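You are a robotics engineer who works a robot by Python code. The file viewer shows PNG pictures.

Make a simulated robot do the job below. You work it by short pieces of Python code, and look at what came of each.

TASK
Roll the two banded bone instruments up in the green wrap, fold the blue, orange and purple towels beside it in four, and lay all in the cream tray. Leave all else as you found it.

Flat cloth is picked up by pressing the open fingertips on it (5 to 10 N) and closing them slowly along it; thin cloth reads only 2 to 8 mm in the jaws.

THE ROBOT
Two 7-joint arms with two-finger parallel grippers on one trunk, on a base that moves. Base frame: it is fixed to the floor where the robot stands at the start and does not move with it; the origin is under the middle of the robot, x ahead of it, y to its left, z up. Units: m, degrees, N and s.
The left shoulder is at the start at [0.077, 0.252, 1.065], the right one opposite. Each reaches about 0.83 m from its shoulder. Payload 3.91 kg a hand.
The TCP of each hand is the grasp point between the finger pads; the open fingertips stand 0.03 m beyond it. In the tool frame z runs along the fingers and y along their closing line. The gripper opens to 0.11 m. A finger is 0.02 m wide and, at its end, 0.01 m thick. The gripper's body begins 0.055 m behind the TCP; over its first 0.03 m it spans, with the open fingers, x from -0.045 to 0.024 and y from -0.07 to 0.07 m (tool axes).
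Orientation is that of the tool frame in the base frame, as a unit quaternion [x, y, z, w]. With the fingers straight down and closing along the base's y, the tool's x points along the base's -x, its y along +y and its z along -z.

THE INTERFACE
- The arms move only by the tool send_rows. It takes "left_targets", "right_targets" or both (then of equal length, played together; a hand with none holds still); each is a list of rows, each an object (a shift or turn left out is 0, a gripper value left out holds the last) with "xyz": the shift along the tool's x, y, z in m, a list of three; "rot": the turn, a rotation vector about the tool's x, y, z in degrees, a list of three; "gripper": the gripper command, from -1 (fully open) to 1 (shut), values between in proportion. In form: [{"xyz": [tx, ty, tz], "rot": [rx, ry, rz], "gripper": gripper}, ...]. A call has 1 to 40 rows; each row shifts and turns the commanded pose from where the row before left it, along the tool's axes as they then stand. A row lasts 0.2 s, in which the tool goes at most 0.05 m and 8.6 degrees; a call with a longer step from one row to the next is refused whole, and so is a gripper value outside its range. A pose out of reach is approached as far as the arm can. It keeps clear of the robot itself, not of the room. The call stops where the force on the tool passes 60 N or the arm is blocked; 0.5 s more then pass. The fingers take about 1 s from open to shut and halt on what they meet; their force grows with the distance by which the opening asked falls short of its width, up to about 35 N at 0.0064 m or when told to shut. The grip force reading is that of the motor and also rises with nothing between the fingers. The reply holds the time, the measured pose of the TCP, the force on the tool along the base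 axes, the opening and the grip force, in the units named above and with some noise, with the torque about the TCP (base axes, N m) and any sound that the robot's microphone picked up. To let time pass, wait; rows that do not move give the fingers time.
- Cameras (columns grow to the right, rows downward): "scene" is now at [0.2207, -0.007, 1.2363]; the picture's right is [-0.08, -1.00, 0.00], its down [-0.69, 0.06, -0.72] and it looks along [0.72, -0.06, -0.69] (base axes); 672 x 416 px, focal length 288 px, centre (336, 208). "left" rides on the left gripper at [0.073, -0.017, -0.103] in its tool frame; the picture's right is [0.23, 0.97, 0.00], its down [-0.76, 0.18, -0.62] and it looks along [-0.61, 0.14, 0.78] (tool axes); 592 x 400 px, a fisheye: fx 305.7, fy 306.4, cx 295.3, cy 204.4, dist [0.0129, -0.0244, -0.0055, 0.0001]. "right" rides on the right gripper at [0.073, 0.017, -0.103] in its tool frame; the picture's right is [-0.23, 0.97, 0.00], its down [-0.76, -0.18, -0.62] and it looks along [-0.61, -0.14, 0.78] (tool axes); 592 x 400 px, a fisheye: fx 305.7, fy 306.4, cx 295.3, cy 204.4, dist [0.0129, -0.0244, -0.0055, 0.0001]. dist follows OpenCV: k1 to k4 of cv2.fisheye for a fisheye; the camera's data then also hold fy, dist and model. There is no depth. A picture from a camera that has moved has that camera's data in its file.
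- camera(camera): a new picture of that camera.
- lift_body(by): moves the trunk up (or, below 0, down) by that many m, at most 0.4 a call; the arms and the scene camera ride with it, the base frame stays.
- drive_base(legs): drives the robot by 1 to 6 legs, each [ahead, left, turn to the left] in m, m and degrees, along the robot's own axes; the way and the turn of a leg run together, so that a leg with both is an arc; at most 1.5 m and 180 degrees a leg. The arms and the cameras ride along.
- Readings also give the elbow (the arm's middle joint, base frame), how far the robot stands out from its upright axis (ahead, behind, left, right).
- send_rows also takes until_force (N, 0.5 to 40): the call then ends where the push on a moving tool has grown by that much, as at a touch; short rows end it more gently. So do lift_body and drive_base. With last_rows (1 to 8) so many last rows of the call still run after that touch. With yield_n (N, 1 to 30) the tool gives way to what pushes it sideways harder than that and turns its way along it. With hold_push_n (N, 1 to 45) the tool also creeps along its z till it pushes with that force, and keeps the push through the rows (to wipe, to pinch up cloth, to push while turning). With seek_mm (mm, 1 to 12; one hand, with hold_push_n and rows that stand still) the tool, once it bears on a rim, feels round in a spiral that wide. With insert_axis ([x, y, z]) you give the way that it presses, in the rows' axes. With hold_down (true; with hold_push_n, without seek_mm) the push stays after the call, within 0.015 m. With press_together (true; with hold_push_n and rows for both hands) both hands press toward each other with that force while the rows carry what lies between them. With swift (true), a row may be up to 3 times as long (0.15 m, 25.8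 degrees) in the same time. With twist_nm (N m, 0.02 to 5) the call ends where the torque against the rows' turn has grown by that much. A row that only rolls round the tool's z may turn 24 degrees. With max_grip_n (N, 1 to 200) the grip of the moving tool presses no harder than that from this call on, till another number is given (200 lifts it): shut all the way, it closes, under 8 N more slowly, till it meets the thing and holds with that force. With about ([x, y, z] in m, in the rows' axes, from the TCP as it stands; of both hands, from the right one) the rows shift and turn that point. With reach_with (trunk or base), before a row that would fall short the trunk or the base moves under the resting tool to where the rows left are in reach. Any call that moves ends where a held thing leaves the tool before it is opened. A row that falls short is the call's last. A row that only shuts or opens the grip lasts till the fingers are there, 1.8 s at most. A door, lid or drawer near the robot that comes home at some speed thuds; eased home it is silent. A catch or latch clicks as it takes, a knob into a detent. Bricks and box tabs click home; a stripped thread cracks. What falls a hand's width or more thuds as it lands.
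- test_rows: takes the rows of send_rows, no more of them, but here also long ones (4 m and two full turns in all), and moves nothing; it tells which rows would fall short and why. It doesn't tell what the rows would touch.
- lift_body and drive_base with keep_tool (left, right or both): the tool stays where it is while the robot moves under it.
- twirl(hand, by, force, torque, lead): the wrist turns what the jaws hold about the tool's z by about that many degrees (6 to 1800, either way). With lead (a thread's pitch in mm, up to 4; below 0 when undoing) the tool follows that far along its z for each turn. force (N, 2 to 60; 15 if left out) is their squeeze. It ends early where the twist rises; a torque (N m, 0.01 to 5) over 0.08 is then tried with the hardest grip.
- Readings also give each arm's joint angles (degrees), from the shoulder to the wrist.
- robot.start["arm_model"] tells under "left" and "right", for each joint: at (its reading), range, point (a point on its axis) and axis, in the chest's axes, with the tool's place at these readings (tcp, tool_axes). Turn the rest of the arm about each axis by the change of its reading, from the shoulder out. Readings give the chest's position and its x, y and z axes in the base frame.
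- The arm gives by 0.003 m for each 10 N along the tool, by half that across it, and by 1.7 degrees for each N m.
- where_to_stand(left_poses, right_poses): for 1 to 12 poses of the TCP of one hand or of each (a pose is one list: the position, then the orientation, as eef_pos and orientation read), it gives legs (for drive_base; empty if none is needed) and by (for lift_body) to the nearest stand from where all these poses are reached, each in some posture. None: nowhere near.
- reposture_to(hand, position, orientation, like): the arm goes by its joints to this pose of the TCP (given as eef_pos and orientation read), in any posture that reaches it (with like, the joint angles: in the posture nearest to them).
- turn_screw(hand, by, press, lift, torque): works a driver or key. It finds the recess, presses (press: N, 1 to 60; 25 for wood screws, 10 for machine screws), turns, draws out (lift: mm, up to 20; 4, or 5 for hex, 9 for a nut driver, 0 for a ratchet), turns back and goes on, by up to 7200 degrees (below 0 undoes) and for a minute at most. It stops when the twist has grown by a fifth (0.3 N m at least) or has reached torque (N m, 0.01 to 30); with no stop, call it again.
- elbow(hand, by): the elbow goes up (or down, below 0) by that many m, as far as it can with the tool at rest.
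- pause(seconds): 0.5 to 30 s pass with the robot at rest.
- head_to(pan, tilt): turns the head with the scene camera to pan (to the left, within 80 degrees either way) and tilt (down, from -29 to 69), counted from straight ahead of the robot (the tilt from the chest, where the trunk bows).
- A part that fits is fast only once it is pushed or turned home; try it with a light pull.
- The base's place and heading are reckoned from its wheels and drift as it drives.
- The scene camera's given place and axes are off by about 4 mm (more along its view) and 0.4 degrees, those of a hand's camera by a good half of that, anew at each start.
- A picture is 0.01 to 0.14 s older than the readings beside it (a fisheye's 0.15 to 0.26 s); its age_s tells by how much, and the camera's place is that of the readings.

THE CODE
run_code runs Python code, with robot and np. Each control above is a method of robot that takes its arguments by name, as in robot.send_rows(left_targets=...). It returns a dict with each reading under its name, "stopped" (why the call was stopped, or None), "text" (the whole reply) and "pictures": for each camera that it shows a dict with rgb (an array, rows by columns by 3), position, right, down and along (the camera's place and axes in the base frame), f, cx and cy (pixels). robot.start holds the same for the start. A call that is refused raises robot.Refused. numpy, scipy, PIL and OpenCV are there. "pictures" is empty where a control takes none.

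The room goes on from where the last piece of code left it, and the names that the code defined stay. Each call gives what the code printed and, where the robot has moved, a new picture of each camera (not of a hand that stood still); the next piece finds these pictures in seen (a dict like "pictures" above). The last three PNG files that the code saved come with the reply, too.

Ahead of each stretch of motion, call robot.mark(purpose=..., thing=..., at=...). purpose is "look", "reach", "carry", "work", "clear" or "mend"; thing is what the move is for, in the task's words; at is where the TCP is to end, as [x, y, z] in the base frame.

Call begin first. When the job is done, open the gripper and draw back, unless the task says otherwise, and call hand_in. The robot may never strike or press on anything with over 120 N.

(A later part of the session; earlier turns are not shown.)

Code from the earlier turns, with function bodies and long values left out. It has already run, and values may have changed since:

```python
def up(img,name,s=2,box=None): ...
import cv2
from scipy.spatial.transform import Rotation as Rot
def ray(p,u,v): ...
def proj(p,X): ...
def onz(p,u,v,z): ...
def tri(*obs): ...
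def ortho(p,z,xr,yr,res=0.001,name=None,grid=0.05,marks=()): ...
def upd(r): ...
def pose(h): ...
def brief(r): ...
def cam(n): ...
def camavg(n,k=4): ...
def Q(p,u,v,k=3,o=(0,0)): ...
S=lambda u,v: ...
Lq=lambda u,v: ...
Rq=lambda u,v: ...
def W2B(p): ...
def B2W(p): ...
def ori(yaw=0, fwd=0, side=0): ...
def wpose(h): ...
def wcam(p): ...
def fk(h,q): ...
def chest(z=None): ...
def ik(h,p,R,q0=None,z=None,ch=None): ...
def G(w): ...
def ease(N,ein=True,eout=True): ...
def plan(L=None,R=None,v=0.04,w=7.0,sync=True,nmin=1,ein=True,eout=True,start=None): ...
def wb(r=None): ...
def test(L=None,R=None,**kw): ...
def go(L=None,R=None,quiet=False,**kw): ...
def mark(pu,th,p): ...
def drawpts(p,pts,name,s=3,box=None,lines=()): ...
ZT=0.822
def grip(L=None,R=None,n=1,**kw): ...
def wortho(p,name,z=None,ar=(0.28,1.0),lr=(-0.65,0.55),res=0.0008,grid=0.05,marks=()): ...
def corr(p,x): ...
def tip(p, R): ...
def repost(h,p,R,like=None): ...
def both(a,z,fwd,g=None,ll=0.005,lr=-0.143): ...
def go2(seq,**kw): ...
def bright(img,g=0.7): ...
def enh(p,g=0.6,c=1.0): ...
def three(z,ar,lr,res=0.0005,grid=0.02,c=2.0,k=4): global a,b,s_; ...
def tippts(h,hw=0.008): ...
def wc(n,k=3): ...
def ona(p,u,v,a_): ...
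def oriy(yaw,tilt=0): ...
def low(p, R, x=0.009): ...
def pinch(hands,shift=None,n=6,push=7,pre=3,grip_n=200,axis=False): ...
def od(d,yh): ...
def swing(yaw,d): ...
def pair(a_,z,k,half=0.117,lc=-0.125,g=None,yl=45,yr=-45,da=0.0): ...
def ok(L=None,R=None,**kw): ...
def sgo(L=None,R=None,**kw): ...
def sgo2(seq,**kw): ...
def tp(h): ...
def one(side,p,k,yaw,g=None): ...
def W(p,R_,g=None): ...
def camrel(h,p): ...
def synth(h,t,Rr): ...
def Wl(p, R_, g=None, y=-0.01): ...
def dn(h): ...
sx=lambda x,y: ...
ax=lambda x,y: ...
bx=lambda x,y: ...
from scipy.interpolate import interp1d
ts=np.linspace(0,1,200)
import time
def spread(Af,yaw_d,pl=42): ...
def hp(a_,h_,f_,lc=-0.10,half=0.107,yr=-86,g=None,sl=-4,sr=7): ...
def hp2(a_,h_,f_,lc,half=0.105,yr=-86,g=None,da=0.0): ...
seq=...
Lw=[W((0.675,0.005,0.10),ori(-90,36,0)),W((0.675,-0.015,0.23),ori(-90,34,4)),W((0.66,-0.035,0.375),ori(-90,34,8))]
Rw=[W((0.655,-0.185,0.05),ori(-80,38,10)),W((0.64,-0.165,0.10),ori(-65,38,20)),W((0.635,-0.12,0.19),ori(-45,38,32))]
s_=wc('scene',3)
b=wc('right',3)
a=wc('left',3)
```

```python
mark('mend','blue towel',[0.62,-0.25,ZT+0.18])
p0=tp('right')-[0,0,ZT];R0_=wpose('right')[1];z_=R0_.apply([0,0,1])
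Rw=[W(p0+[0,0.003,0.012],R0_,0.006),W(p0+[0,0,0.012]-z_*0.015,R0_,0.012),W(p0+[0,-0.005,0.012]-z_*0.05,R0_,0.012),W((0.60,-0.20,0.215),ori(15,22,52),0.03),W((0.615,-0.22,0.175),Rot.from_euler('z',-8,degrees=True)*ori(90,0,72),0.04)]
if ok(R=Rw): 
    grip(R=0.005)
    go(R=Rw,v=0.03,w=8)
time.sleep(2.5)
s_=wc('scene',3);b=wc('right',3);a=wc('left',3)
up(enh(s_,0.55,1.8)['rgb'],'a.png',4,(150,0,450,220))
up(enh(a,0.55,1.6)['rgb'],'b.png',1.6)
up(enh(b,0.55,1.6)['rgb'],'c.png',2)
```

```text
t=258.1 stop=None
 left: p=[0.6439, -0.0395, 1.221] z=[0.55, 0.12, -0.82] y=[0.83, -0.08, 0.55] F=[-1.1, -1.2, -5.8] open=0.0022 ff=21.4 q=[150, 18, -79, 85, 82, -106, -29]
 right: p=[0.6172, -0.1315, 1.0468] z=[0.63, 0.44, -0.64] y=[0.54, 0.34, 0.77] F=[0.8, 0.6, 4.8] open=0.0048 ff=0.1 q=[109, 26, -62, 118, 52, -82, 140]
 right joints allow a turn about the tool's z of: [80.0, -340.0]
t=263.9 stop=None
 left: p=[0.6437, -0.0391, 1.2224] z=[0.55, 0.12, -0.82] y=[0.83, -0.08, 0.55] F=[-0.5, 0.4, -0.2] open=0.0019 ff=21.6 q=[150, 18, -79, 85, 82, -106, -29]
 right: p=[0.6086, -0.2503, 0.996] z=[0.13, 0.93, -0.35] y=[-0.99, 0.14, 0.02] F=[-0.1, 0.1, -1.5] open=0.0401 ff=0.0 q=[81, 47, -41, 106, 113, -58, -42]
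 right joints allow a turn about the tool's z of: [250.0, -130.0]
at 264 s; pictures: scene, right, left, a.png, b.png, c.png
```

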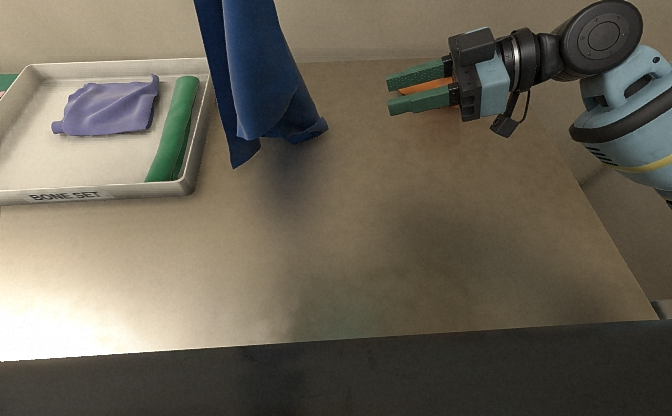

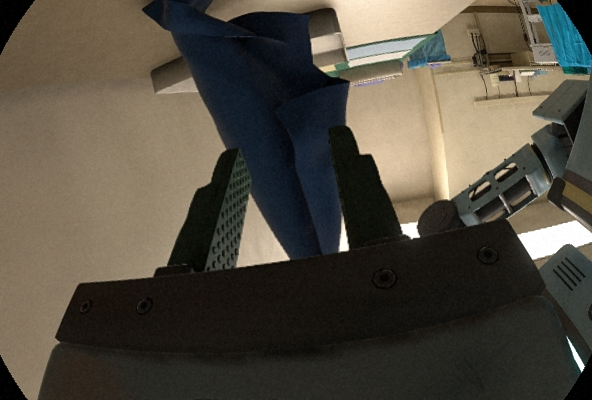

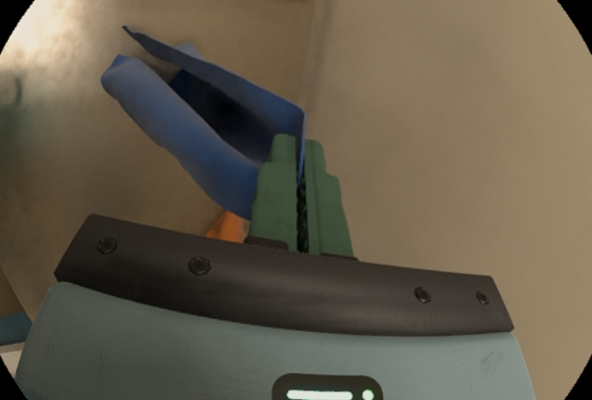

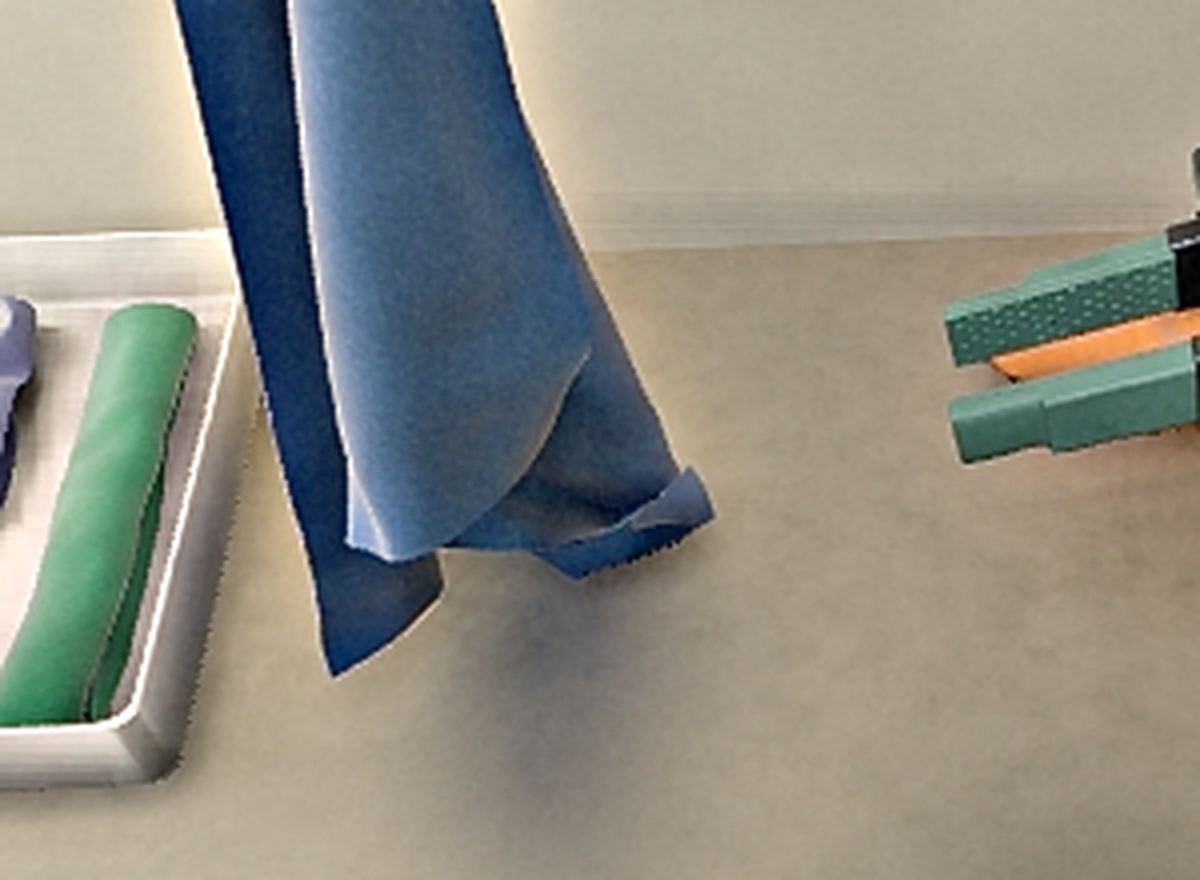

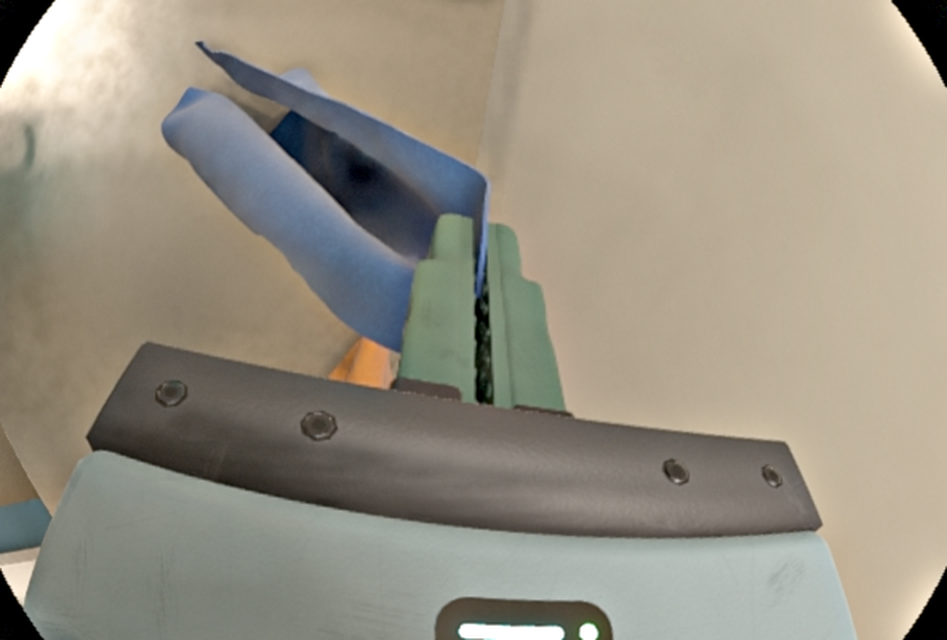

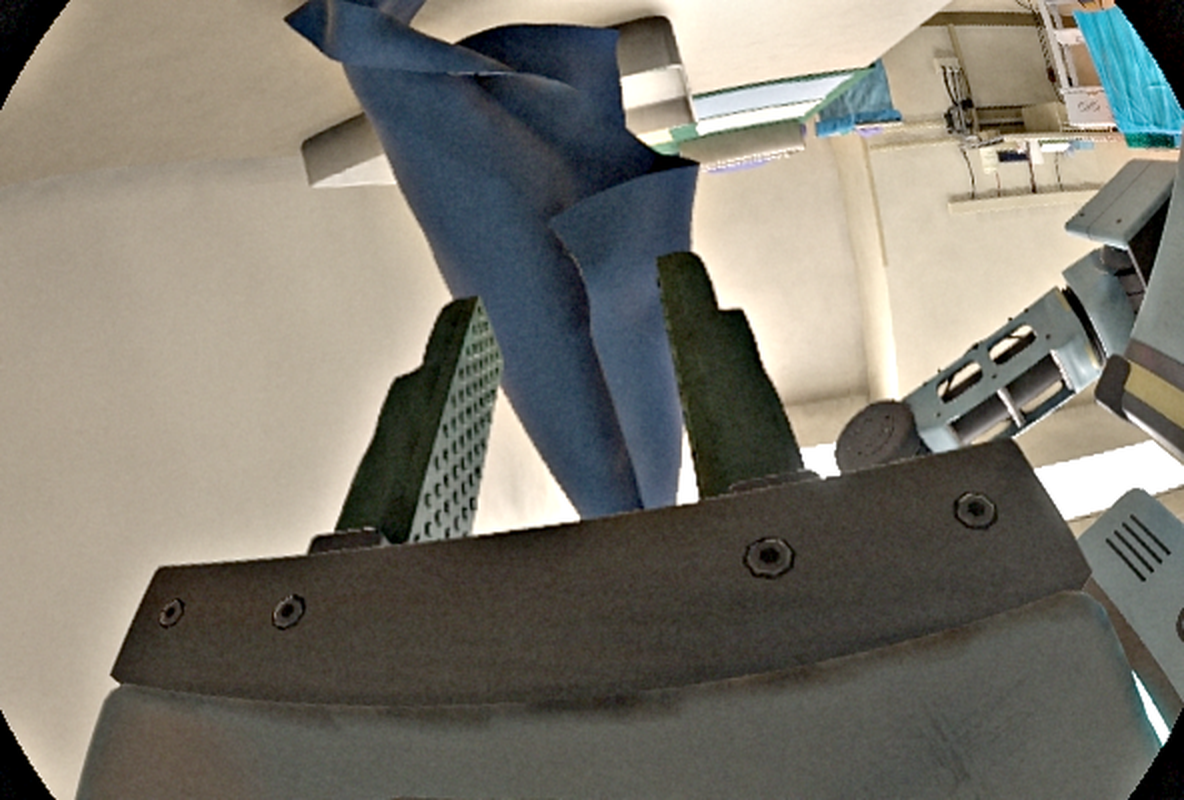

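```python
s_=wc('scene',8);b=wc('right',8);a=wc('left',4)
up(enh(s_,0.5,2.2)['rgb'],'a.png',6,(190,0,350,180))
up(enh(b,0.45,2.2)['rgb'],'b.png',5,(130,0,370,260))
print('A',tri((s_,297.5,87),(b,276,111)))
print('lobe',tri((s_,247.5,140),(b,348,82)))
print(tp('left'))
E_s=[(297.5,87),(289,104),(281,118),(270,129),(258,137)]
fs=interp1d(np.linspace(0,1,len(E_s)),np.array(E_s).T)
for q in[(290,102),(305,94),(325,87)]:
    print(q,min((tri((s_,*fs(t)),(b,*q)) for t in ts),key=lambda r:r[1][0]))
E_s=[(297.5,87),(294,65),(286,45),(280,28),(274,0)]
fs=interp1d(np.linspace(0,1,len(E_s)),np.array(E_s).T)
for q in[(284,125),(293,143),(296,170),(306,205)]:
    print(q,min((tri((s_,*fs(t)),(b,*q)) for t in ts),key=lambda r:r[1][0]))
```

```text
A (array([ 0.6522, -0.1029,  0.9658]), [0.0061, 0.0061])
lobe (array([ 0.5823, -0.0304,  0.9454]), [0.0019, 0.0019])
[ 0.66035852 -0.03556071  1.19769158]
(290, 102) (array([ 0.6371, -0.0897,  0.9559]), [0.0001, 0.0001])
(305, 94) (array([ 0.6232, -0.0815,  0.9515]), [0.0, 0.0])
(325, 87) (array([ 0.6049, -0.0689,  0.9487]), [0.0, 0.0])
(284, 125) (array([ 0.6451, -0.1043,  0.9763]), [0.0019, 0.0019])
(293, 143) (array([ 0.6395, -0.1049,  0.9921]), [0.0001, 0.0001])
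(296, 170) (array([ 0.6433, -0.103 ,  1.0171]), [0.0, 0.0])
(306, 205) (array([ 0.6443, -0.094 ,  1.0547]), [0.0, 0.0])
at 264 s; pictures: a.png, b.png
```

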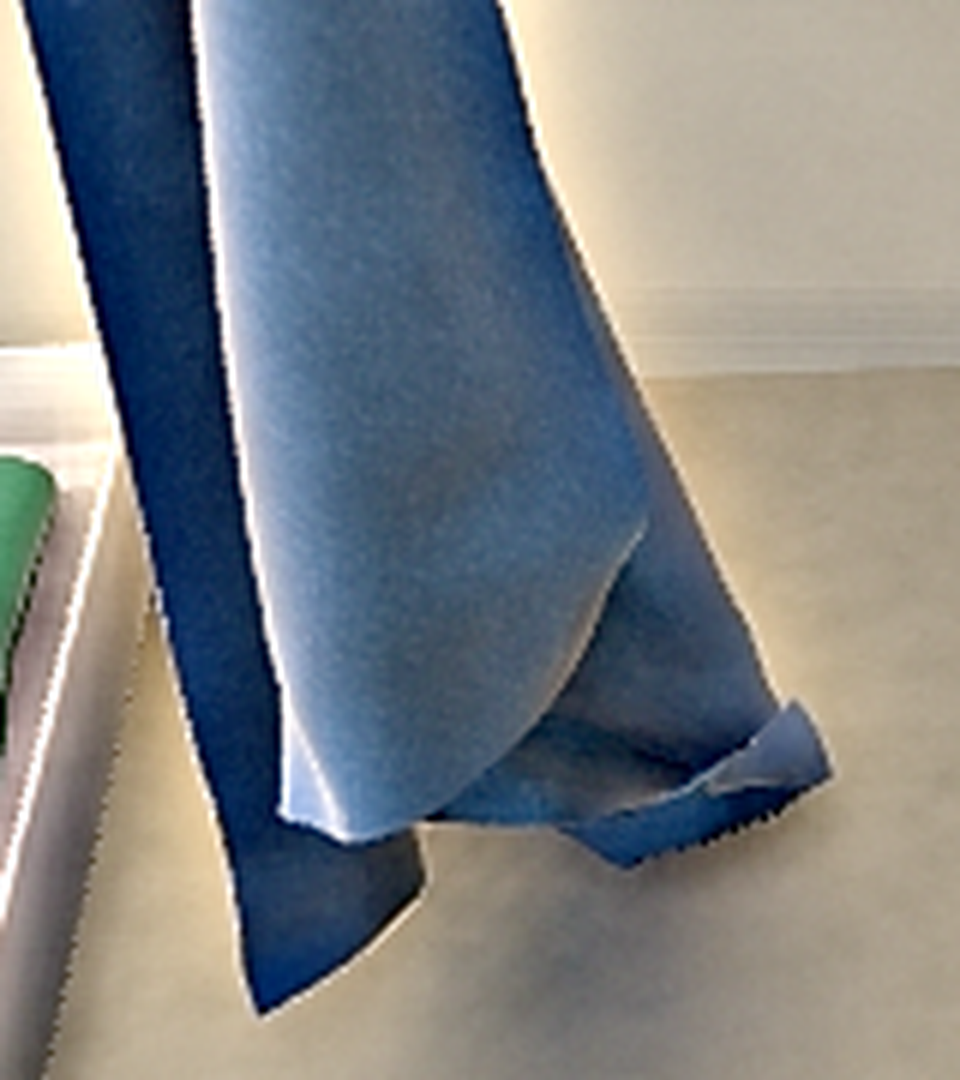

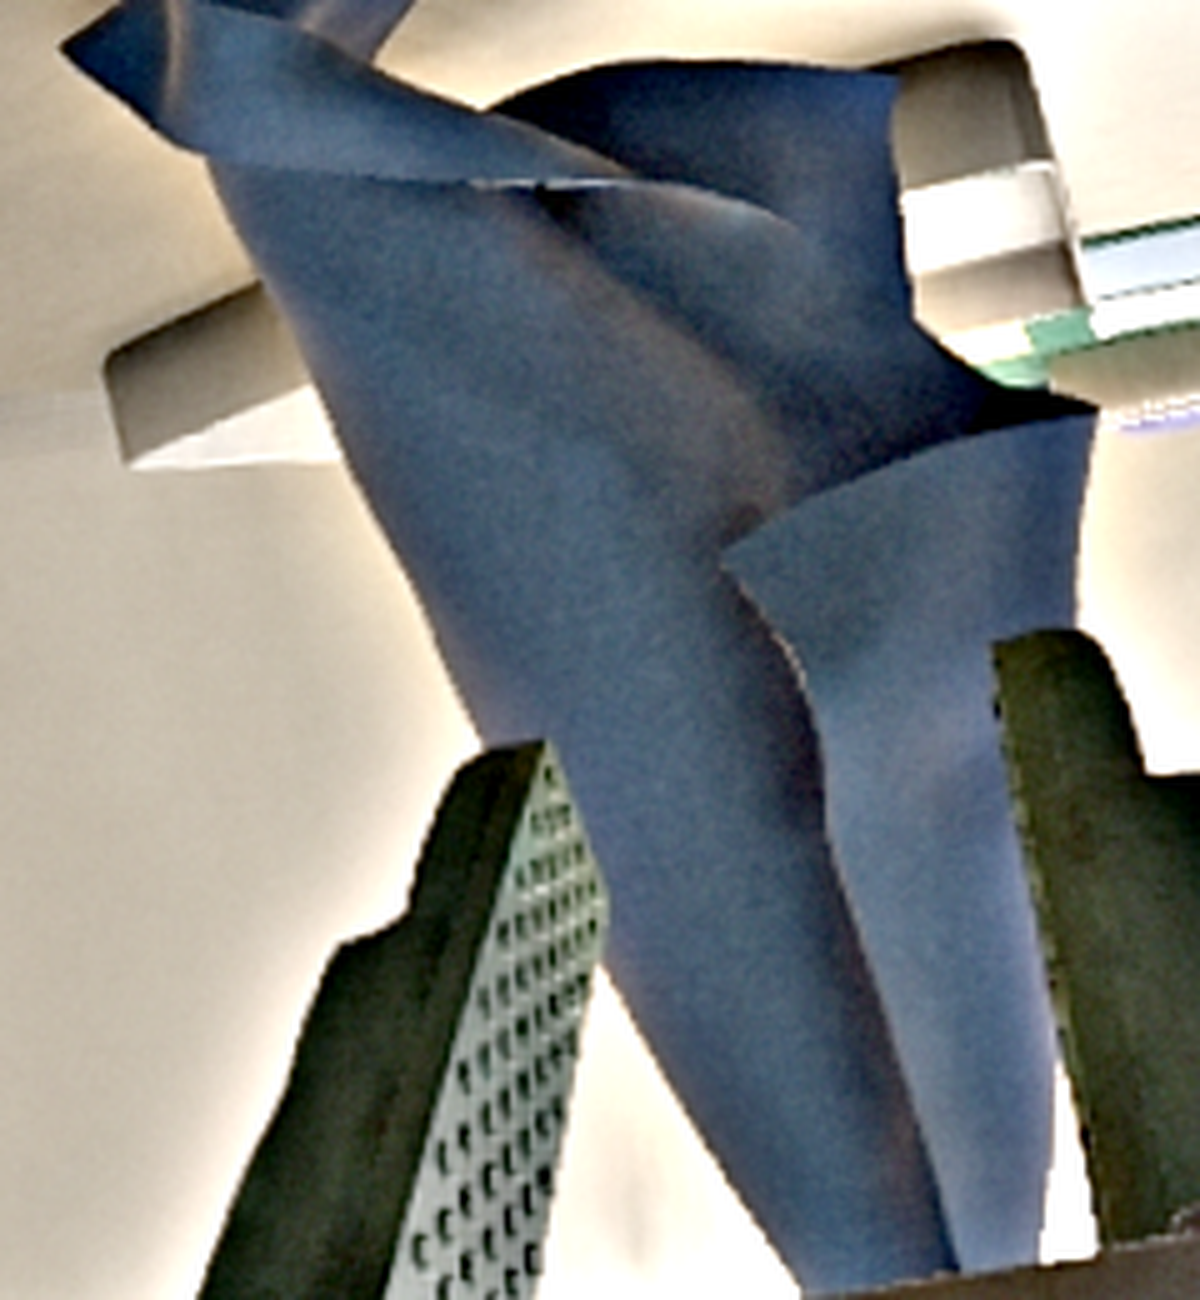

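```python
mark('mend','blue towel',[0.648,-0.14,ZT+0.16])
Rg=Rot.from_euler('z',12,degrees=True)*ori(90,0,72)
sgo(R=[W((0.648,-0.16,0.162),Rg,0.05),W((0.644,-0.113,0.155),Rg,0.05)],v=0.025)
time.sleep(1)
s_=wc('scene',5);b=wc('right',6)
up(enh(s_,0.5,2.2)['rgb'],'a.png',5.5,(200,0,400,180))
up(enh(b,0.45,2.0)['rgb'],'b.png',3.5,(110,0,480,280))
```

```text
t=266.0 stop=None
 left: p=[0.6438, -0.0391, 1.2223] z=[0.55, 0.12, -0.82] y=[0.83, -0.08, 0.55] F=[-0.5, 0.6, -0.5] open=0.0019 ff=21.1 q=[150, 18, -79, 85, 82, -106, -29]
 right: p=[0.6503, -0.141, 0.9857] z=[-0.2, 0.93, -0.31] y=[-0.98, -0.21, 0.01] F=[0.0, 0.1, -2.2] open=0.0502 ff=0.0 q=[91, 22, -47, 78, 118, -74, -61]
 right joints allow a turn about the tool's z of: [250.0, -110.0]
at 266 s; pictures: scene, right, a.png, b.png
```

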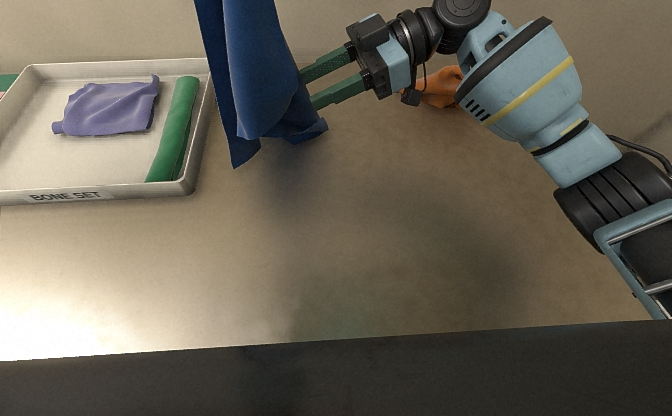

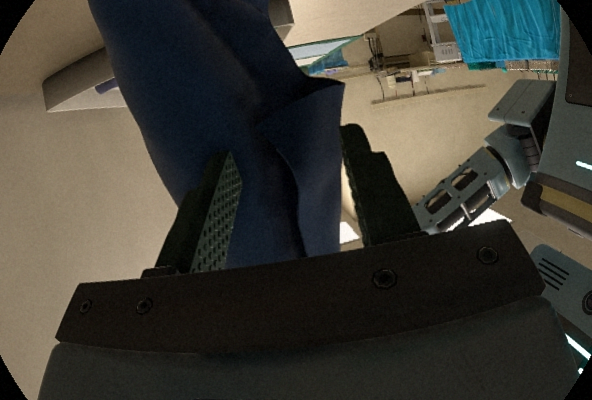

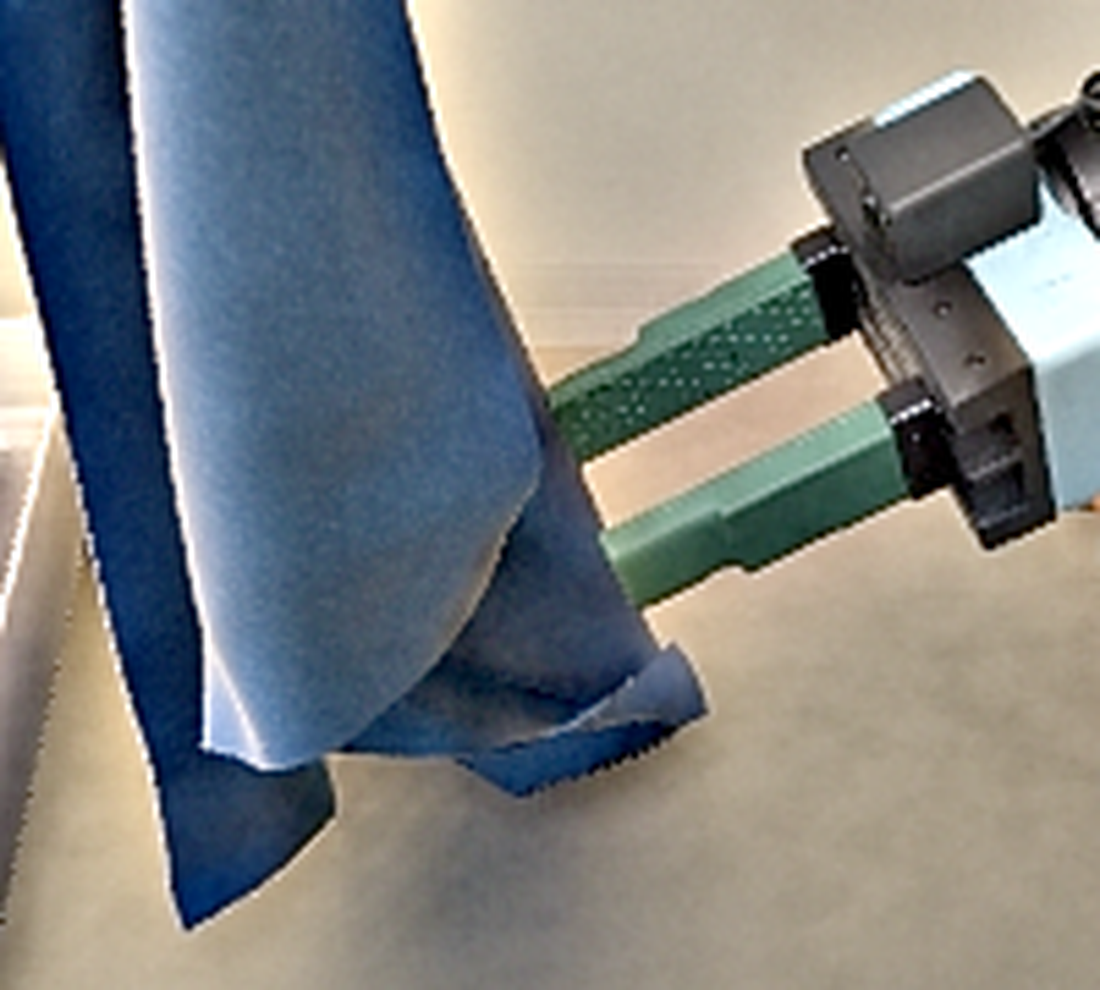

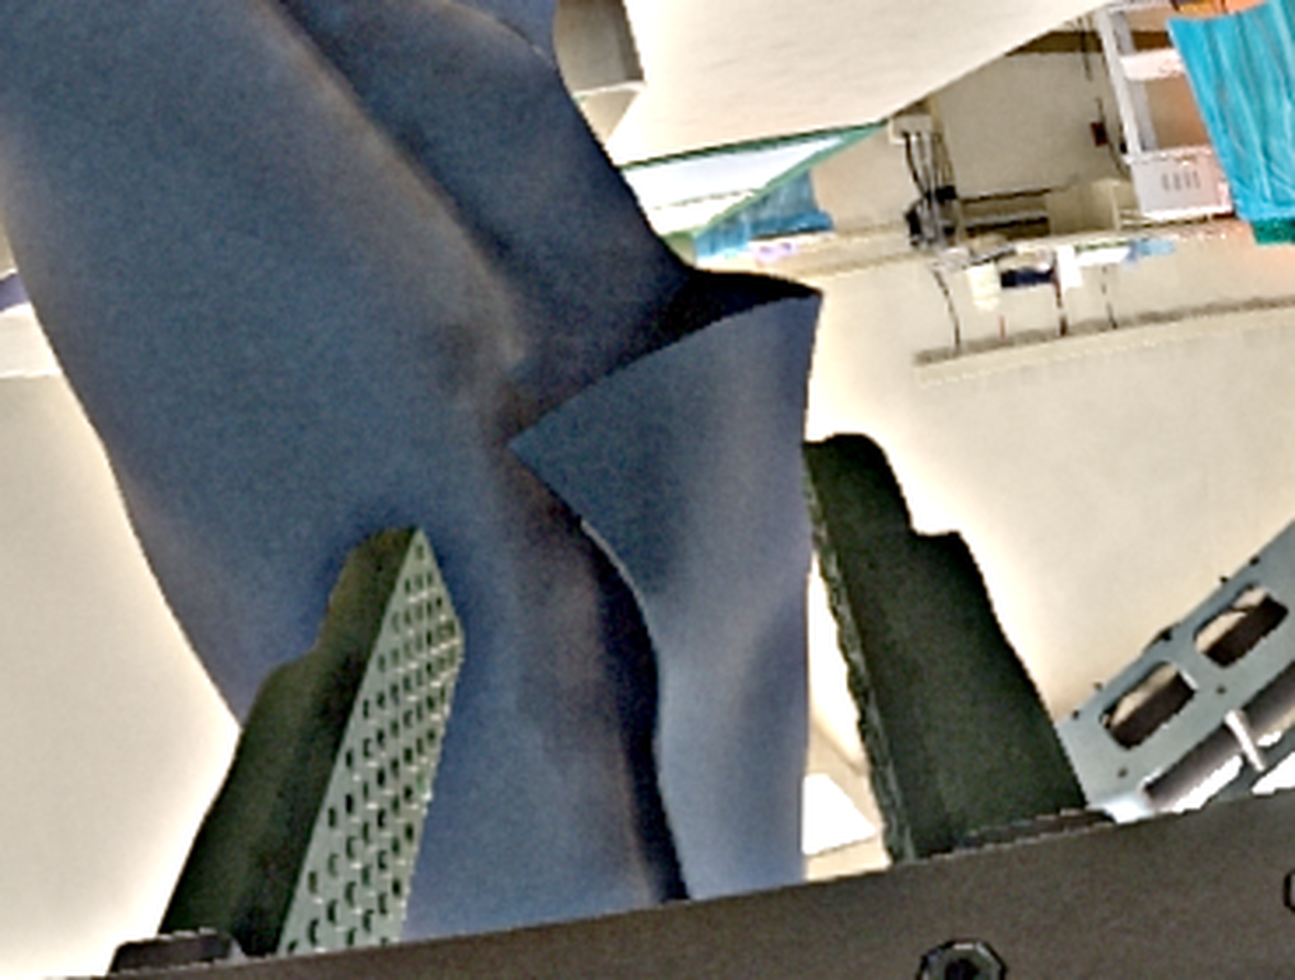

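```python
bx=lambda x,y:(110+x/3.5,y/3.5); sx=lambda x,y:(200+x/5.5,y/5.5)
p,R_=wpose('right')
def tl(P): return (R_.inv().apply(np.array(P)-p)-[0,0,0.03]).round(4)
P=tri((s_,*sx(540,465)),(b,*bx(510,445)));print(P,tl(P[0]))
P=tri((s_,*sx(535,485)),(b,*bx(510,445)));print(P,tl(P[0]))
E_s=[sx(540,465),sx(535,420),sx(515,350),sx(475,250),sx(440,150)]
fs=interp1d(np.linspace(0,1,len(E_s)),np.array(E_s).T)
for q in[(585,520),(635,590),(657,680),(660,780)]:
    P=min((tri((s_,*fs(t)),(b,*bx(*q))) for t in ts),key=lambda r:r[1][0]);print(q,P,tl(P[0]))
E_s=[sx(540,465),sx(520,510),sx(490,575),sx(445,650),sx(380,715),sx(320,760)]
fs=interp1d(np.linspace(0,1,len(E_s)),np.array(E_s).T)
for q in[(570,400),(650,352),(740,315)]:
    P=min((tri((s_,*fs(t)),(b,*bx(*q))) for t in ts),key=lambda r:r[1][0]);print(q,P,tl(P[0]))
pts=np.array([p+R_.apply([x,y,0.03]) for y in(-0.025,0.025) for x in(-0.01,0.01)])
print(pts.round(3),((proj(s_,pts)-[200,0])*5.5).round(0),((proj(b,pts)-[110,0])*3.5).round(0))
```

```text
(array([ 0.6606, -0.1044,  0.9643]), [0.006, 0.006]) [ 0.01   -0.0179  0.0086]
(array([ 0.6592, -0.1027,  0.9623]), [0.0035, 0.0035]) [ 0.0113 -0.0169  0.011 ]
(585, 520) (array([ 0.6509, -0.1053,  0.9753]), [0.0029, 0.0029]) [-0.0008 -0.0081  0.0063]
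(635, 590) (array([ 0.6444, -0.1062,  0.9849]), [0.0, 0.0]) [-0.01   -0.0015  0.0039]
(657, 680) (array([ 0.6443, -0.1059,  0.9996]), [0.0001, 0.0001]) [-0.0241 -0.0014 -0.0003]
(660, 780) (array([ 0.6474, -0.1023,  1.0174]), [0.0, 0.0]) [-0.042  -0.0051 -0.0031]
(570, 400) (array([ 0.6464, -0.0926,  0.9558]), [0.0001, 0.0001]) [ 0.0137 -0.0065  0.025 ]
(650, 352) (array([ 0.6312, -0.0845,  0.9514]), [0.0, 0.0]) [0.0146 0.0066 0.037 ]
(740, 315) (array([ 0.6126, -0.0739,  0.9486]), [0.0001, 0.0001]) [0.013  0.0225 0.0514]
[[ 0.668 -0.105  0.986]
 [ 0.669 -0.111  0.967]
 [ 0.619 -0.115  0.986]
 [ 0.62  -0.121  0.967]] [[534. 400.]
 [563. 459.]
 [577. 520.]
 [606. 578.]] [[484. 635.]
 [440. 521.]
 [813. 569.]
 [791. 445.]]
at 266 s; pictures: none, as the robot has not moved
```

```python
mark('mend','blue towel',[0.635,-0.11,ZT+0.155])
p,R_=wpose('right')
go(R=[(p+R_.apply([0,0.005,0.014]),R_,0.05),(p+R_.apply([-0.001,0.010,0.036]),R_,0.036)],v=0.012)
time.sleep(0.7)
s_=wc('scene',4);b=wc('right',6)
up(enh(s_,0.5,2.2)['rgb'],'a.png',5.5,(200,0,400,180))
up(enh(b,0.45,2.0)['rgb'],'b.png',3.5,(110,0,480,280))
```

```text
t=267.5 stop=None
 left: p=[0.6438, -0.0391, 1.2223] z=[0.55, 0.12, -0.82] y=[0.83, -0.08, 0.55] F=[-0.6, 0.6, -0.3] open=0.0019 ff=21.6 q=[150, 18, -79, 85, 82, -106, -29]
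 right: p=[0.6333, -0.1089, 0.9754] z=[-0.2, 0.93, -0.31] y=[-0.98, -0.21, 0.0] F=[-0.1, 0.0, -1.6] open=0.0377 ff=0.0 q=[89, 20, -48, 81, 115, -70, -59]
 right joints allow a turn about the tool's z of: [250.0, -110.0]
at 268 s; pictures: scene, right, a.png, b.png
```

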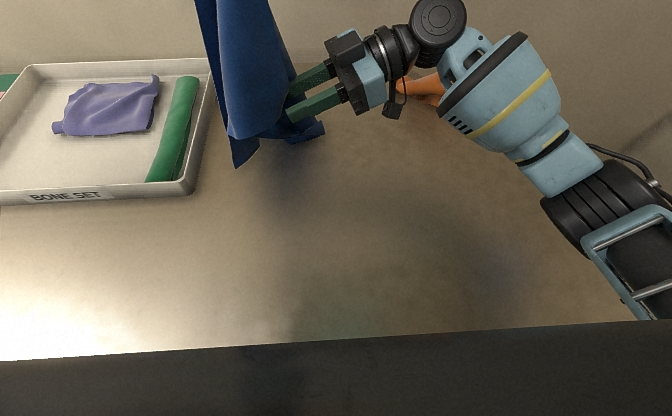

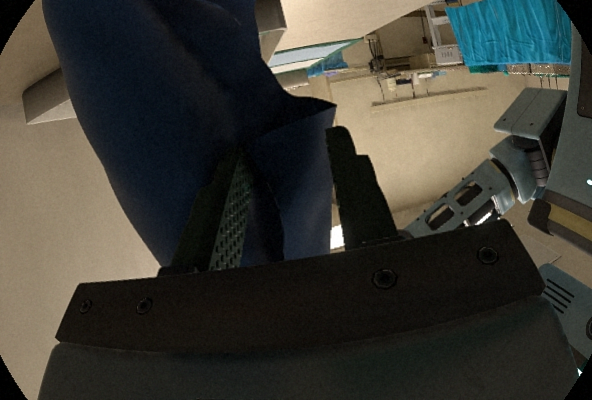

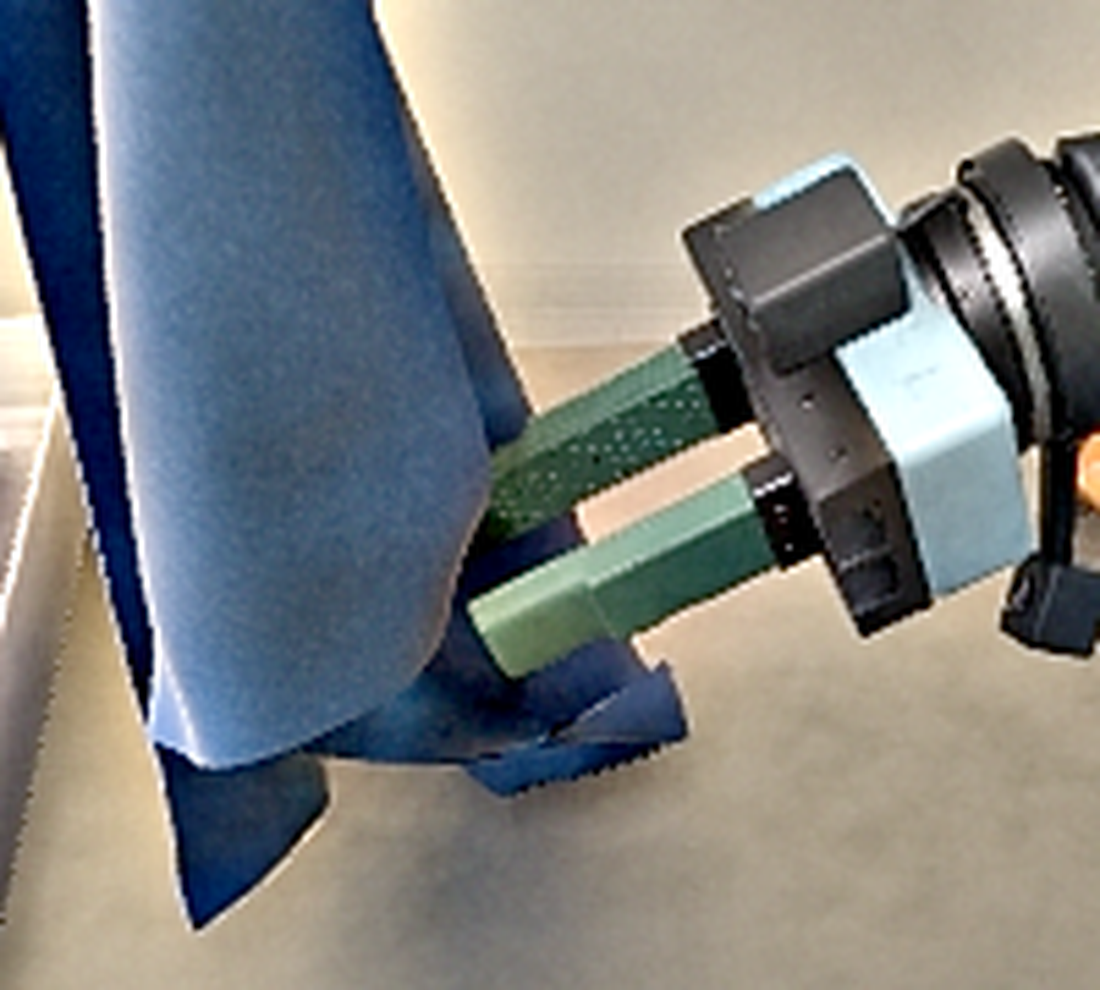

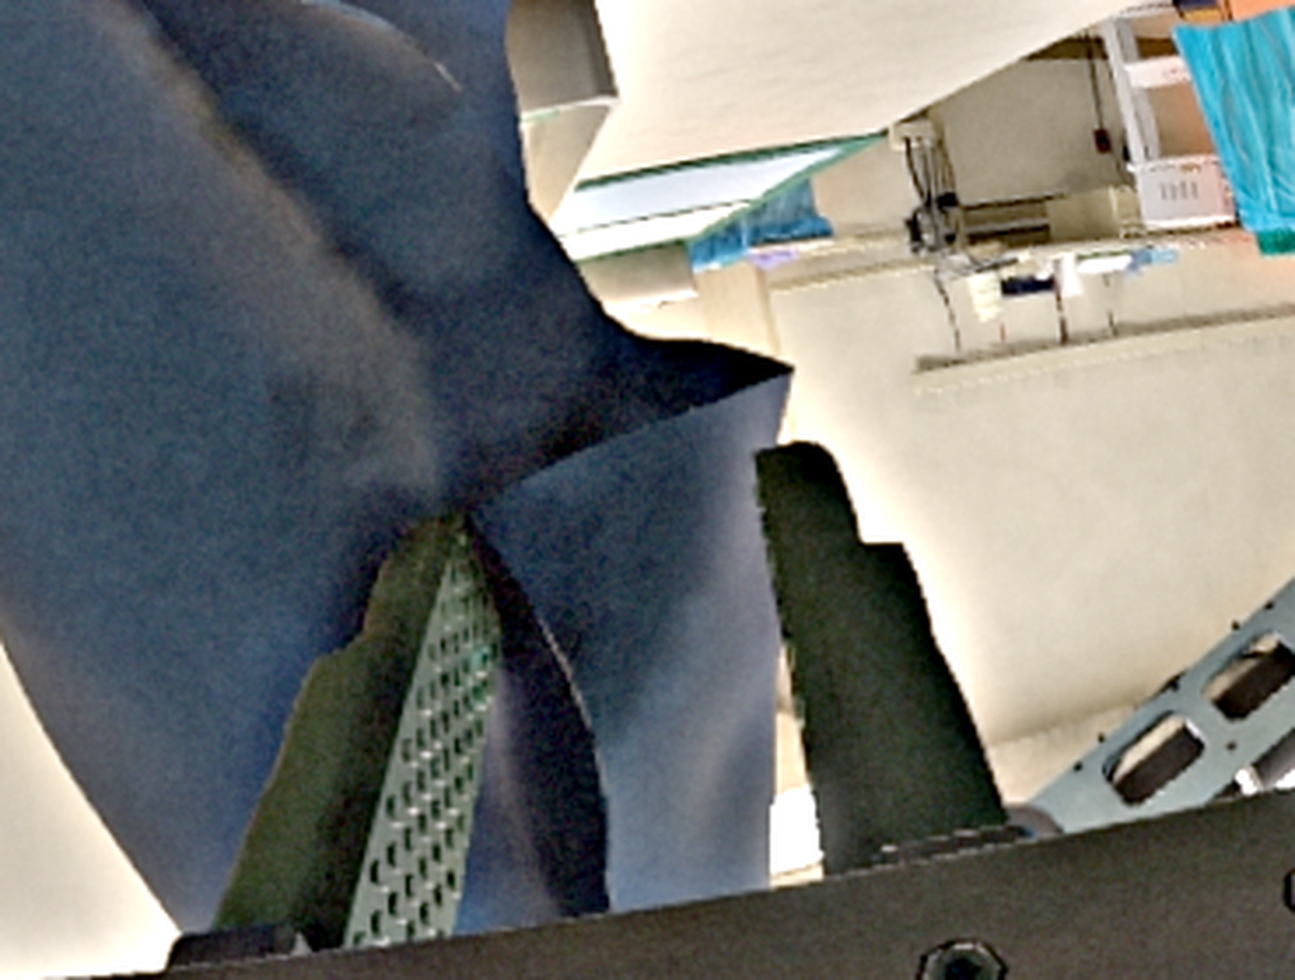

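```python
p,R_=wpose('right')
go(R=[(p+R_.apply([-0.002,0.013,0.019]),R_,0.032)],v=0.012)
time.sleep(0.7)
s_=wc('scene',4);b=wc('right',6)
up(enh(s_,0.5,2.2)['rgb'],'a.png',5.5,(200,0,400,180))
up(enh(b,0.45,2.0)['rgb'],'b.png',3.5,(110,0,480,280))
```

```text
t=269.7 stop=None
 left: p=[0.6437, -0.039, 1.2223] z=[0.55, 0.12, -0.82] y=[0.83, -0.08, 0.55] F=[-0.6, 0.5, -0.4] open=0.0019 ff=21.0 q=[150, 18, -79, 85, 82, -106, -29]
 right: p=[0.616, -0.0934, 0.9717] z=[-0.2, 0.93, -0.31] y=[-0.98, -0.21, -0.0] F=[-0.2, 0.1, -1.9] open=0.0317 ff=0.1 q=[88, 20, -49, 86, 113, -67, -56]
 right joints allow a turn about the tool's z of: [250.0, -120.0]
at 270 s; pictures: scene, right, a.png, b.png
```

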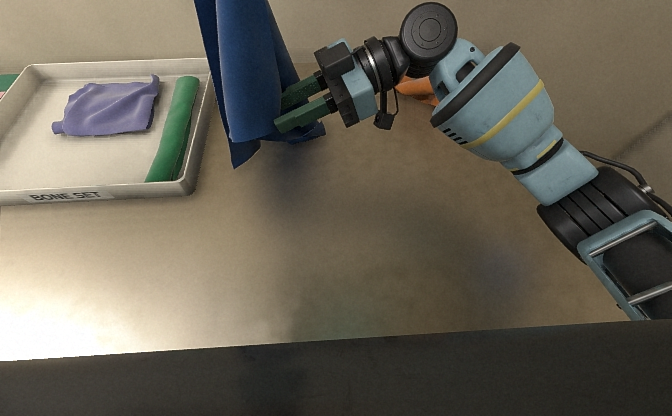

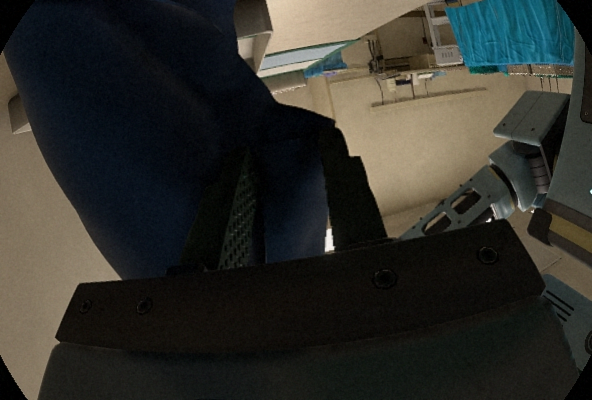

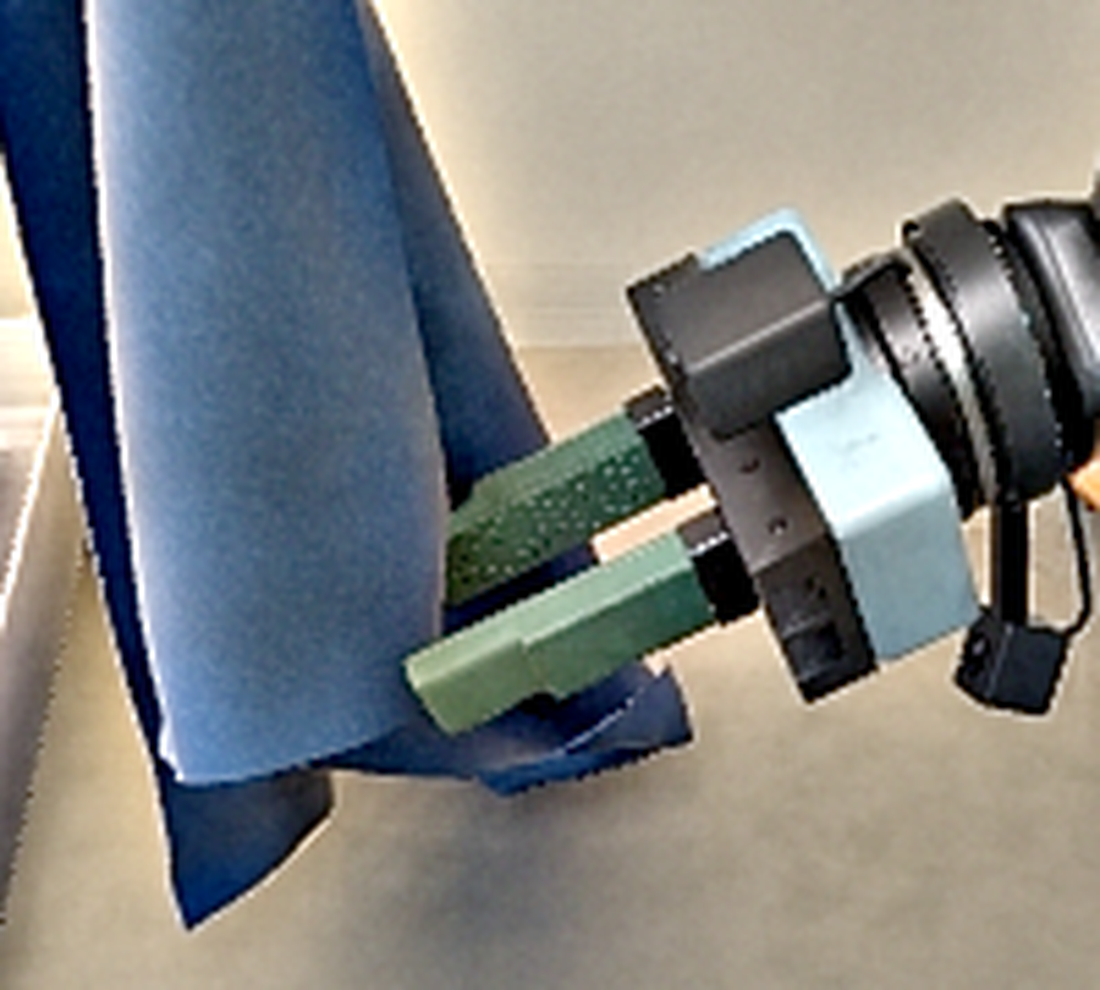

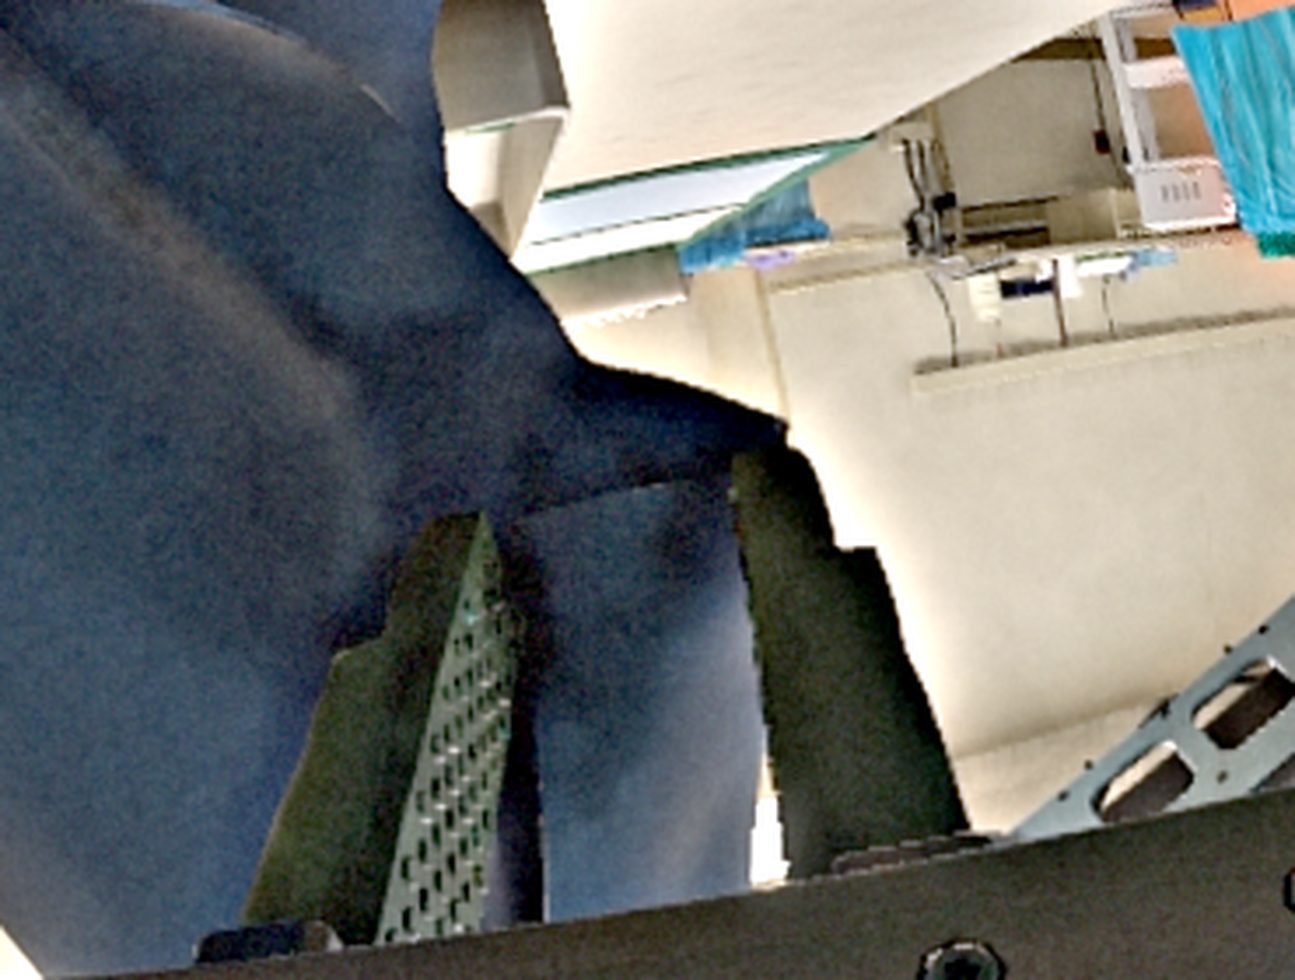

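```python
b=wc('right',14);s_=wc('scene',10)
p,R_=wpose('right')
pts=np.array([p+R_.apply([x,y,z]) for y in(-0.016,0.016) for z in(0.03,0.01) for x in(-0.01,0.01)])
print(((proj(s_,pts)-[200,0])*5.5).round(0).tolist(),((proj(b,pts)-[110,0])*3.5).round(0).tolist())
x=b['rgb'].astype(float)[90:270,190:370];x=cv2.GaussianBlur(x,(0,0),0.6);x=np.clip(x/45,0,1)**0.8*255
up(x.astype(np.uint8),'b.png',6)
up(enh(s_,0.55,1.8)['rgb'],'a.png',10,(230,60,340,150))
E_s=[sx(440,640),sx(445,560),sx(445,500),sx(432,400),sx(410,280)]
fs=interp1d(np.linspace(0,1,len(E_s)),np.array(E_s).T)
for q in[(520,530),(535,620),(538,720),(545,850)]:
    P=min((tri((s_,*fs(t)),(b,*bx(*q))) for t in ts),key=lambda r:r[1][0]);print(q,P,tl(P[0]))
```

```text
[[361.0, 561.0], [398.0, 615.0], [431.0, 527.0], [465.0, 583.0], [382.0, 646.0], [420.0, 699.0], [455.0, 612.0], [490.0, 666.0]] [[542.0, 622.0], [502.0, 506.0], [530.0, 705.0], [483.0, 581.0], [753.0, 580.0], [727.0, 458.0], [765.0, 660.0], [738.0, 528.0]]
(520, 530) (array([ 0.6243, -0.077 ,  0.955 ]), [0.0001, 0.0001]) [ 0.0115 -0.0116 -0.0113]
(535, 620) (array([ 0.6254, -0.0794,  0.9666]), [0.0001, 0.0001]) [ 0.0013 -0.0122 -0.0173]
(538, 720) (array([ 0.6283, -0.0815,  0.9793]), [0.0, 0.0]) [-0.01   -0.0146 -0.0237]
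(545, 850) (array([ 0.6321, -0.0827,  0.9972]), [0.0001, 0.0001]) [-0.0264 -0.0181 -0.0311]
at 270 s; pictures: b.png, a.png
```

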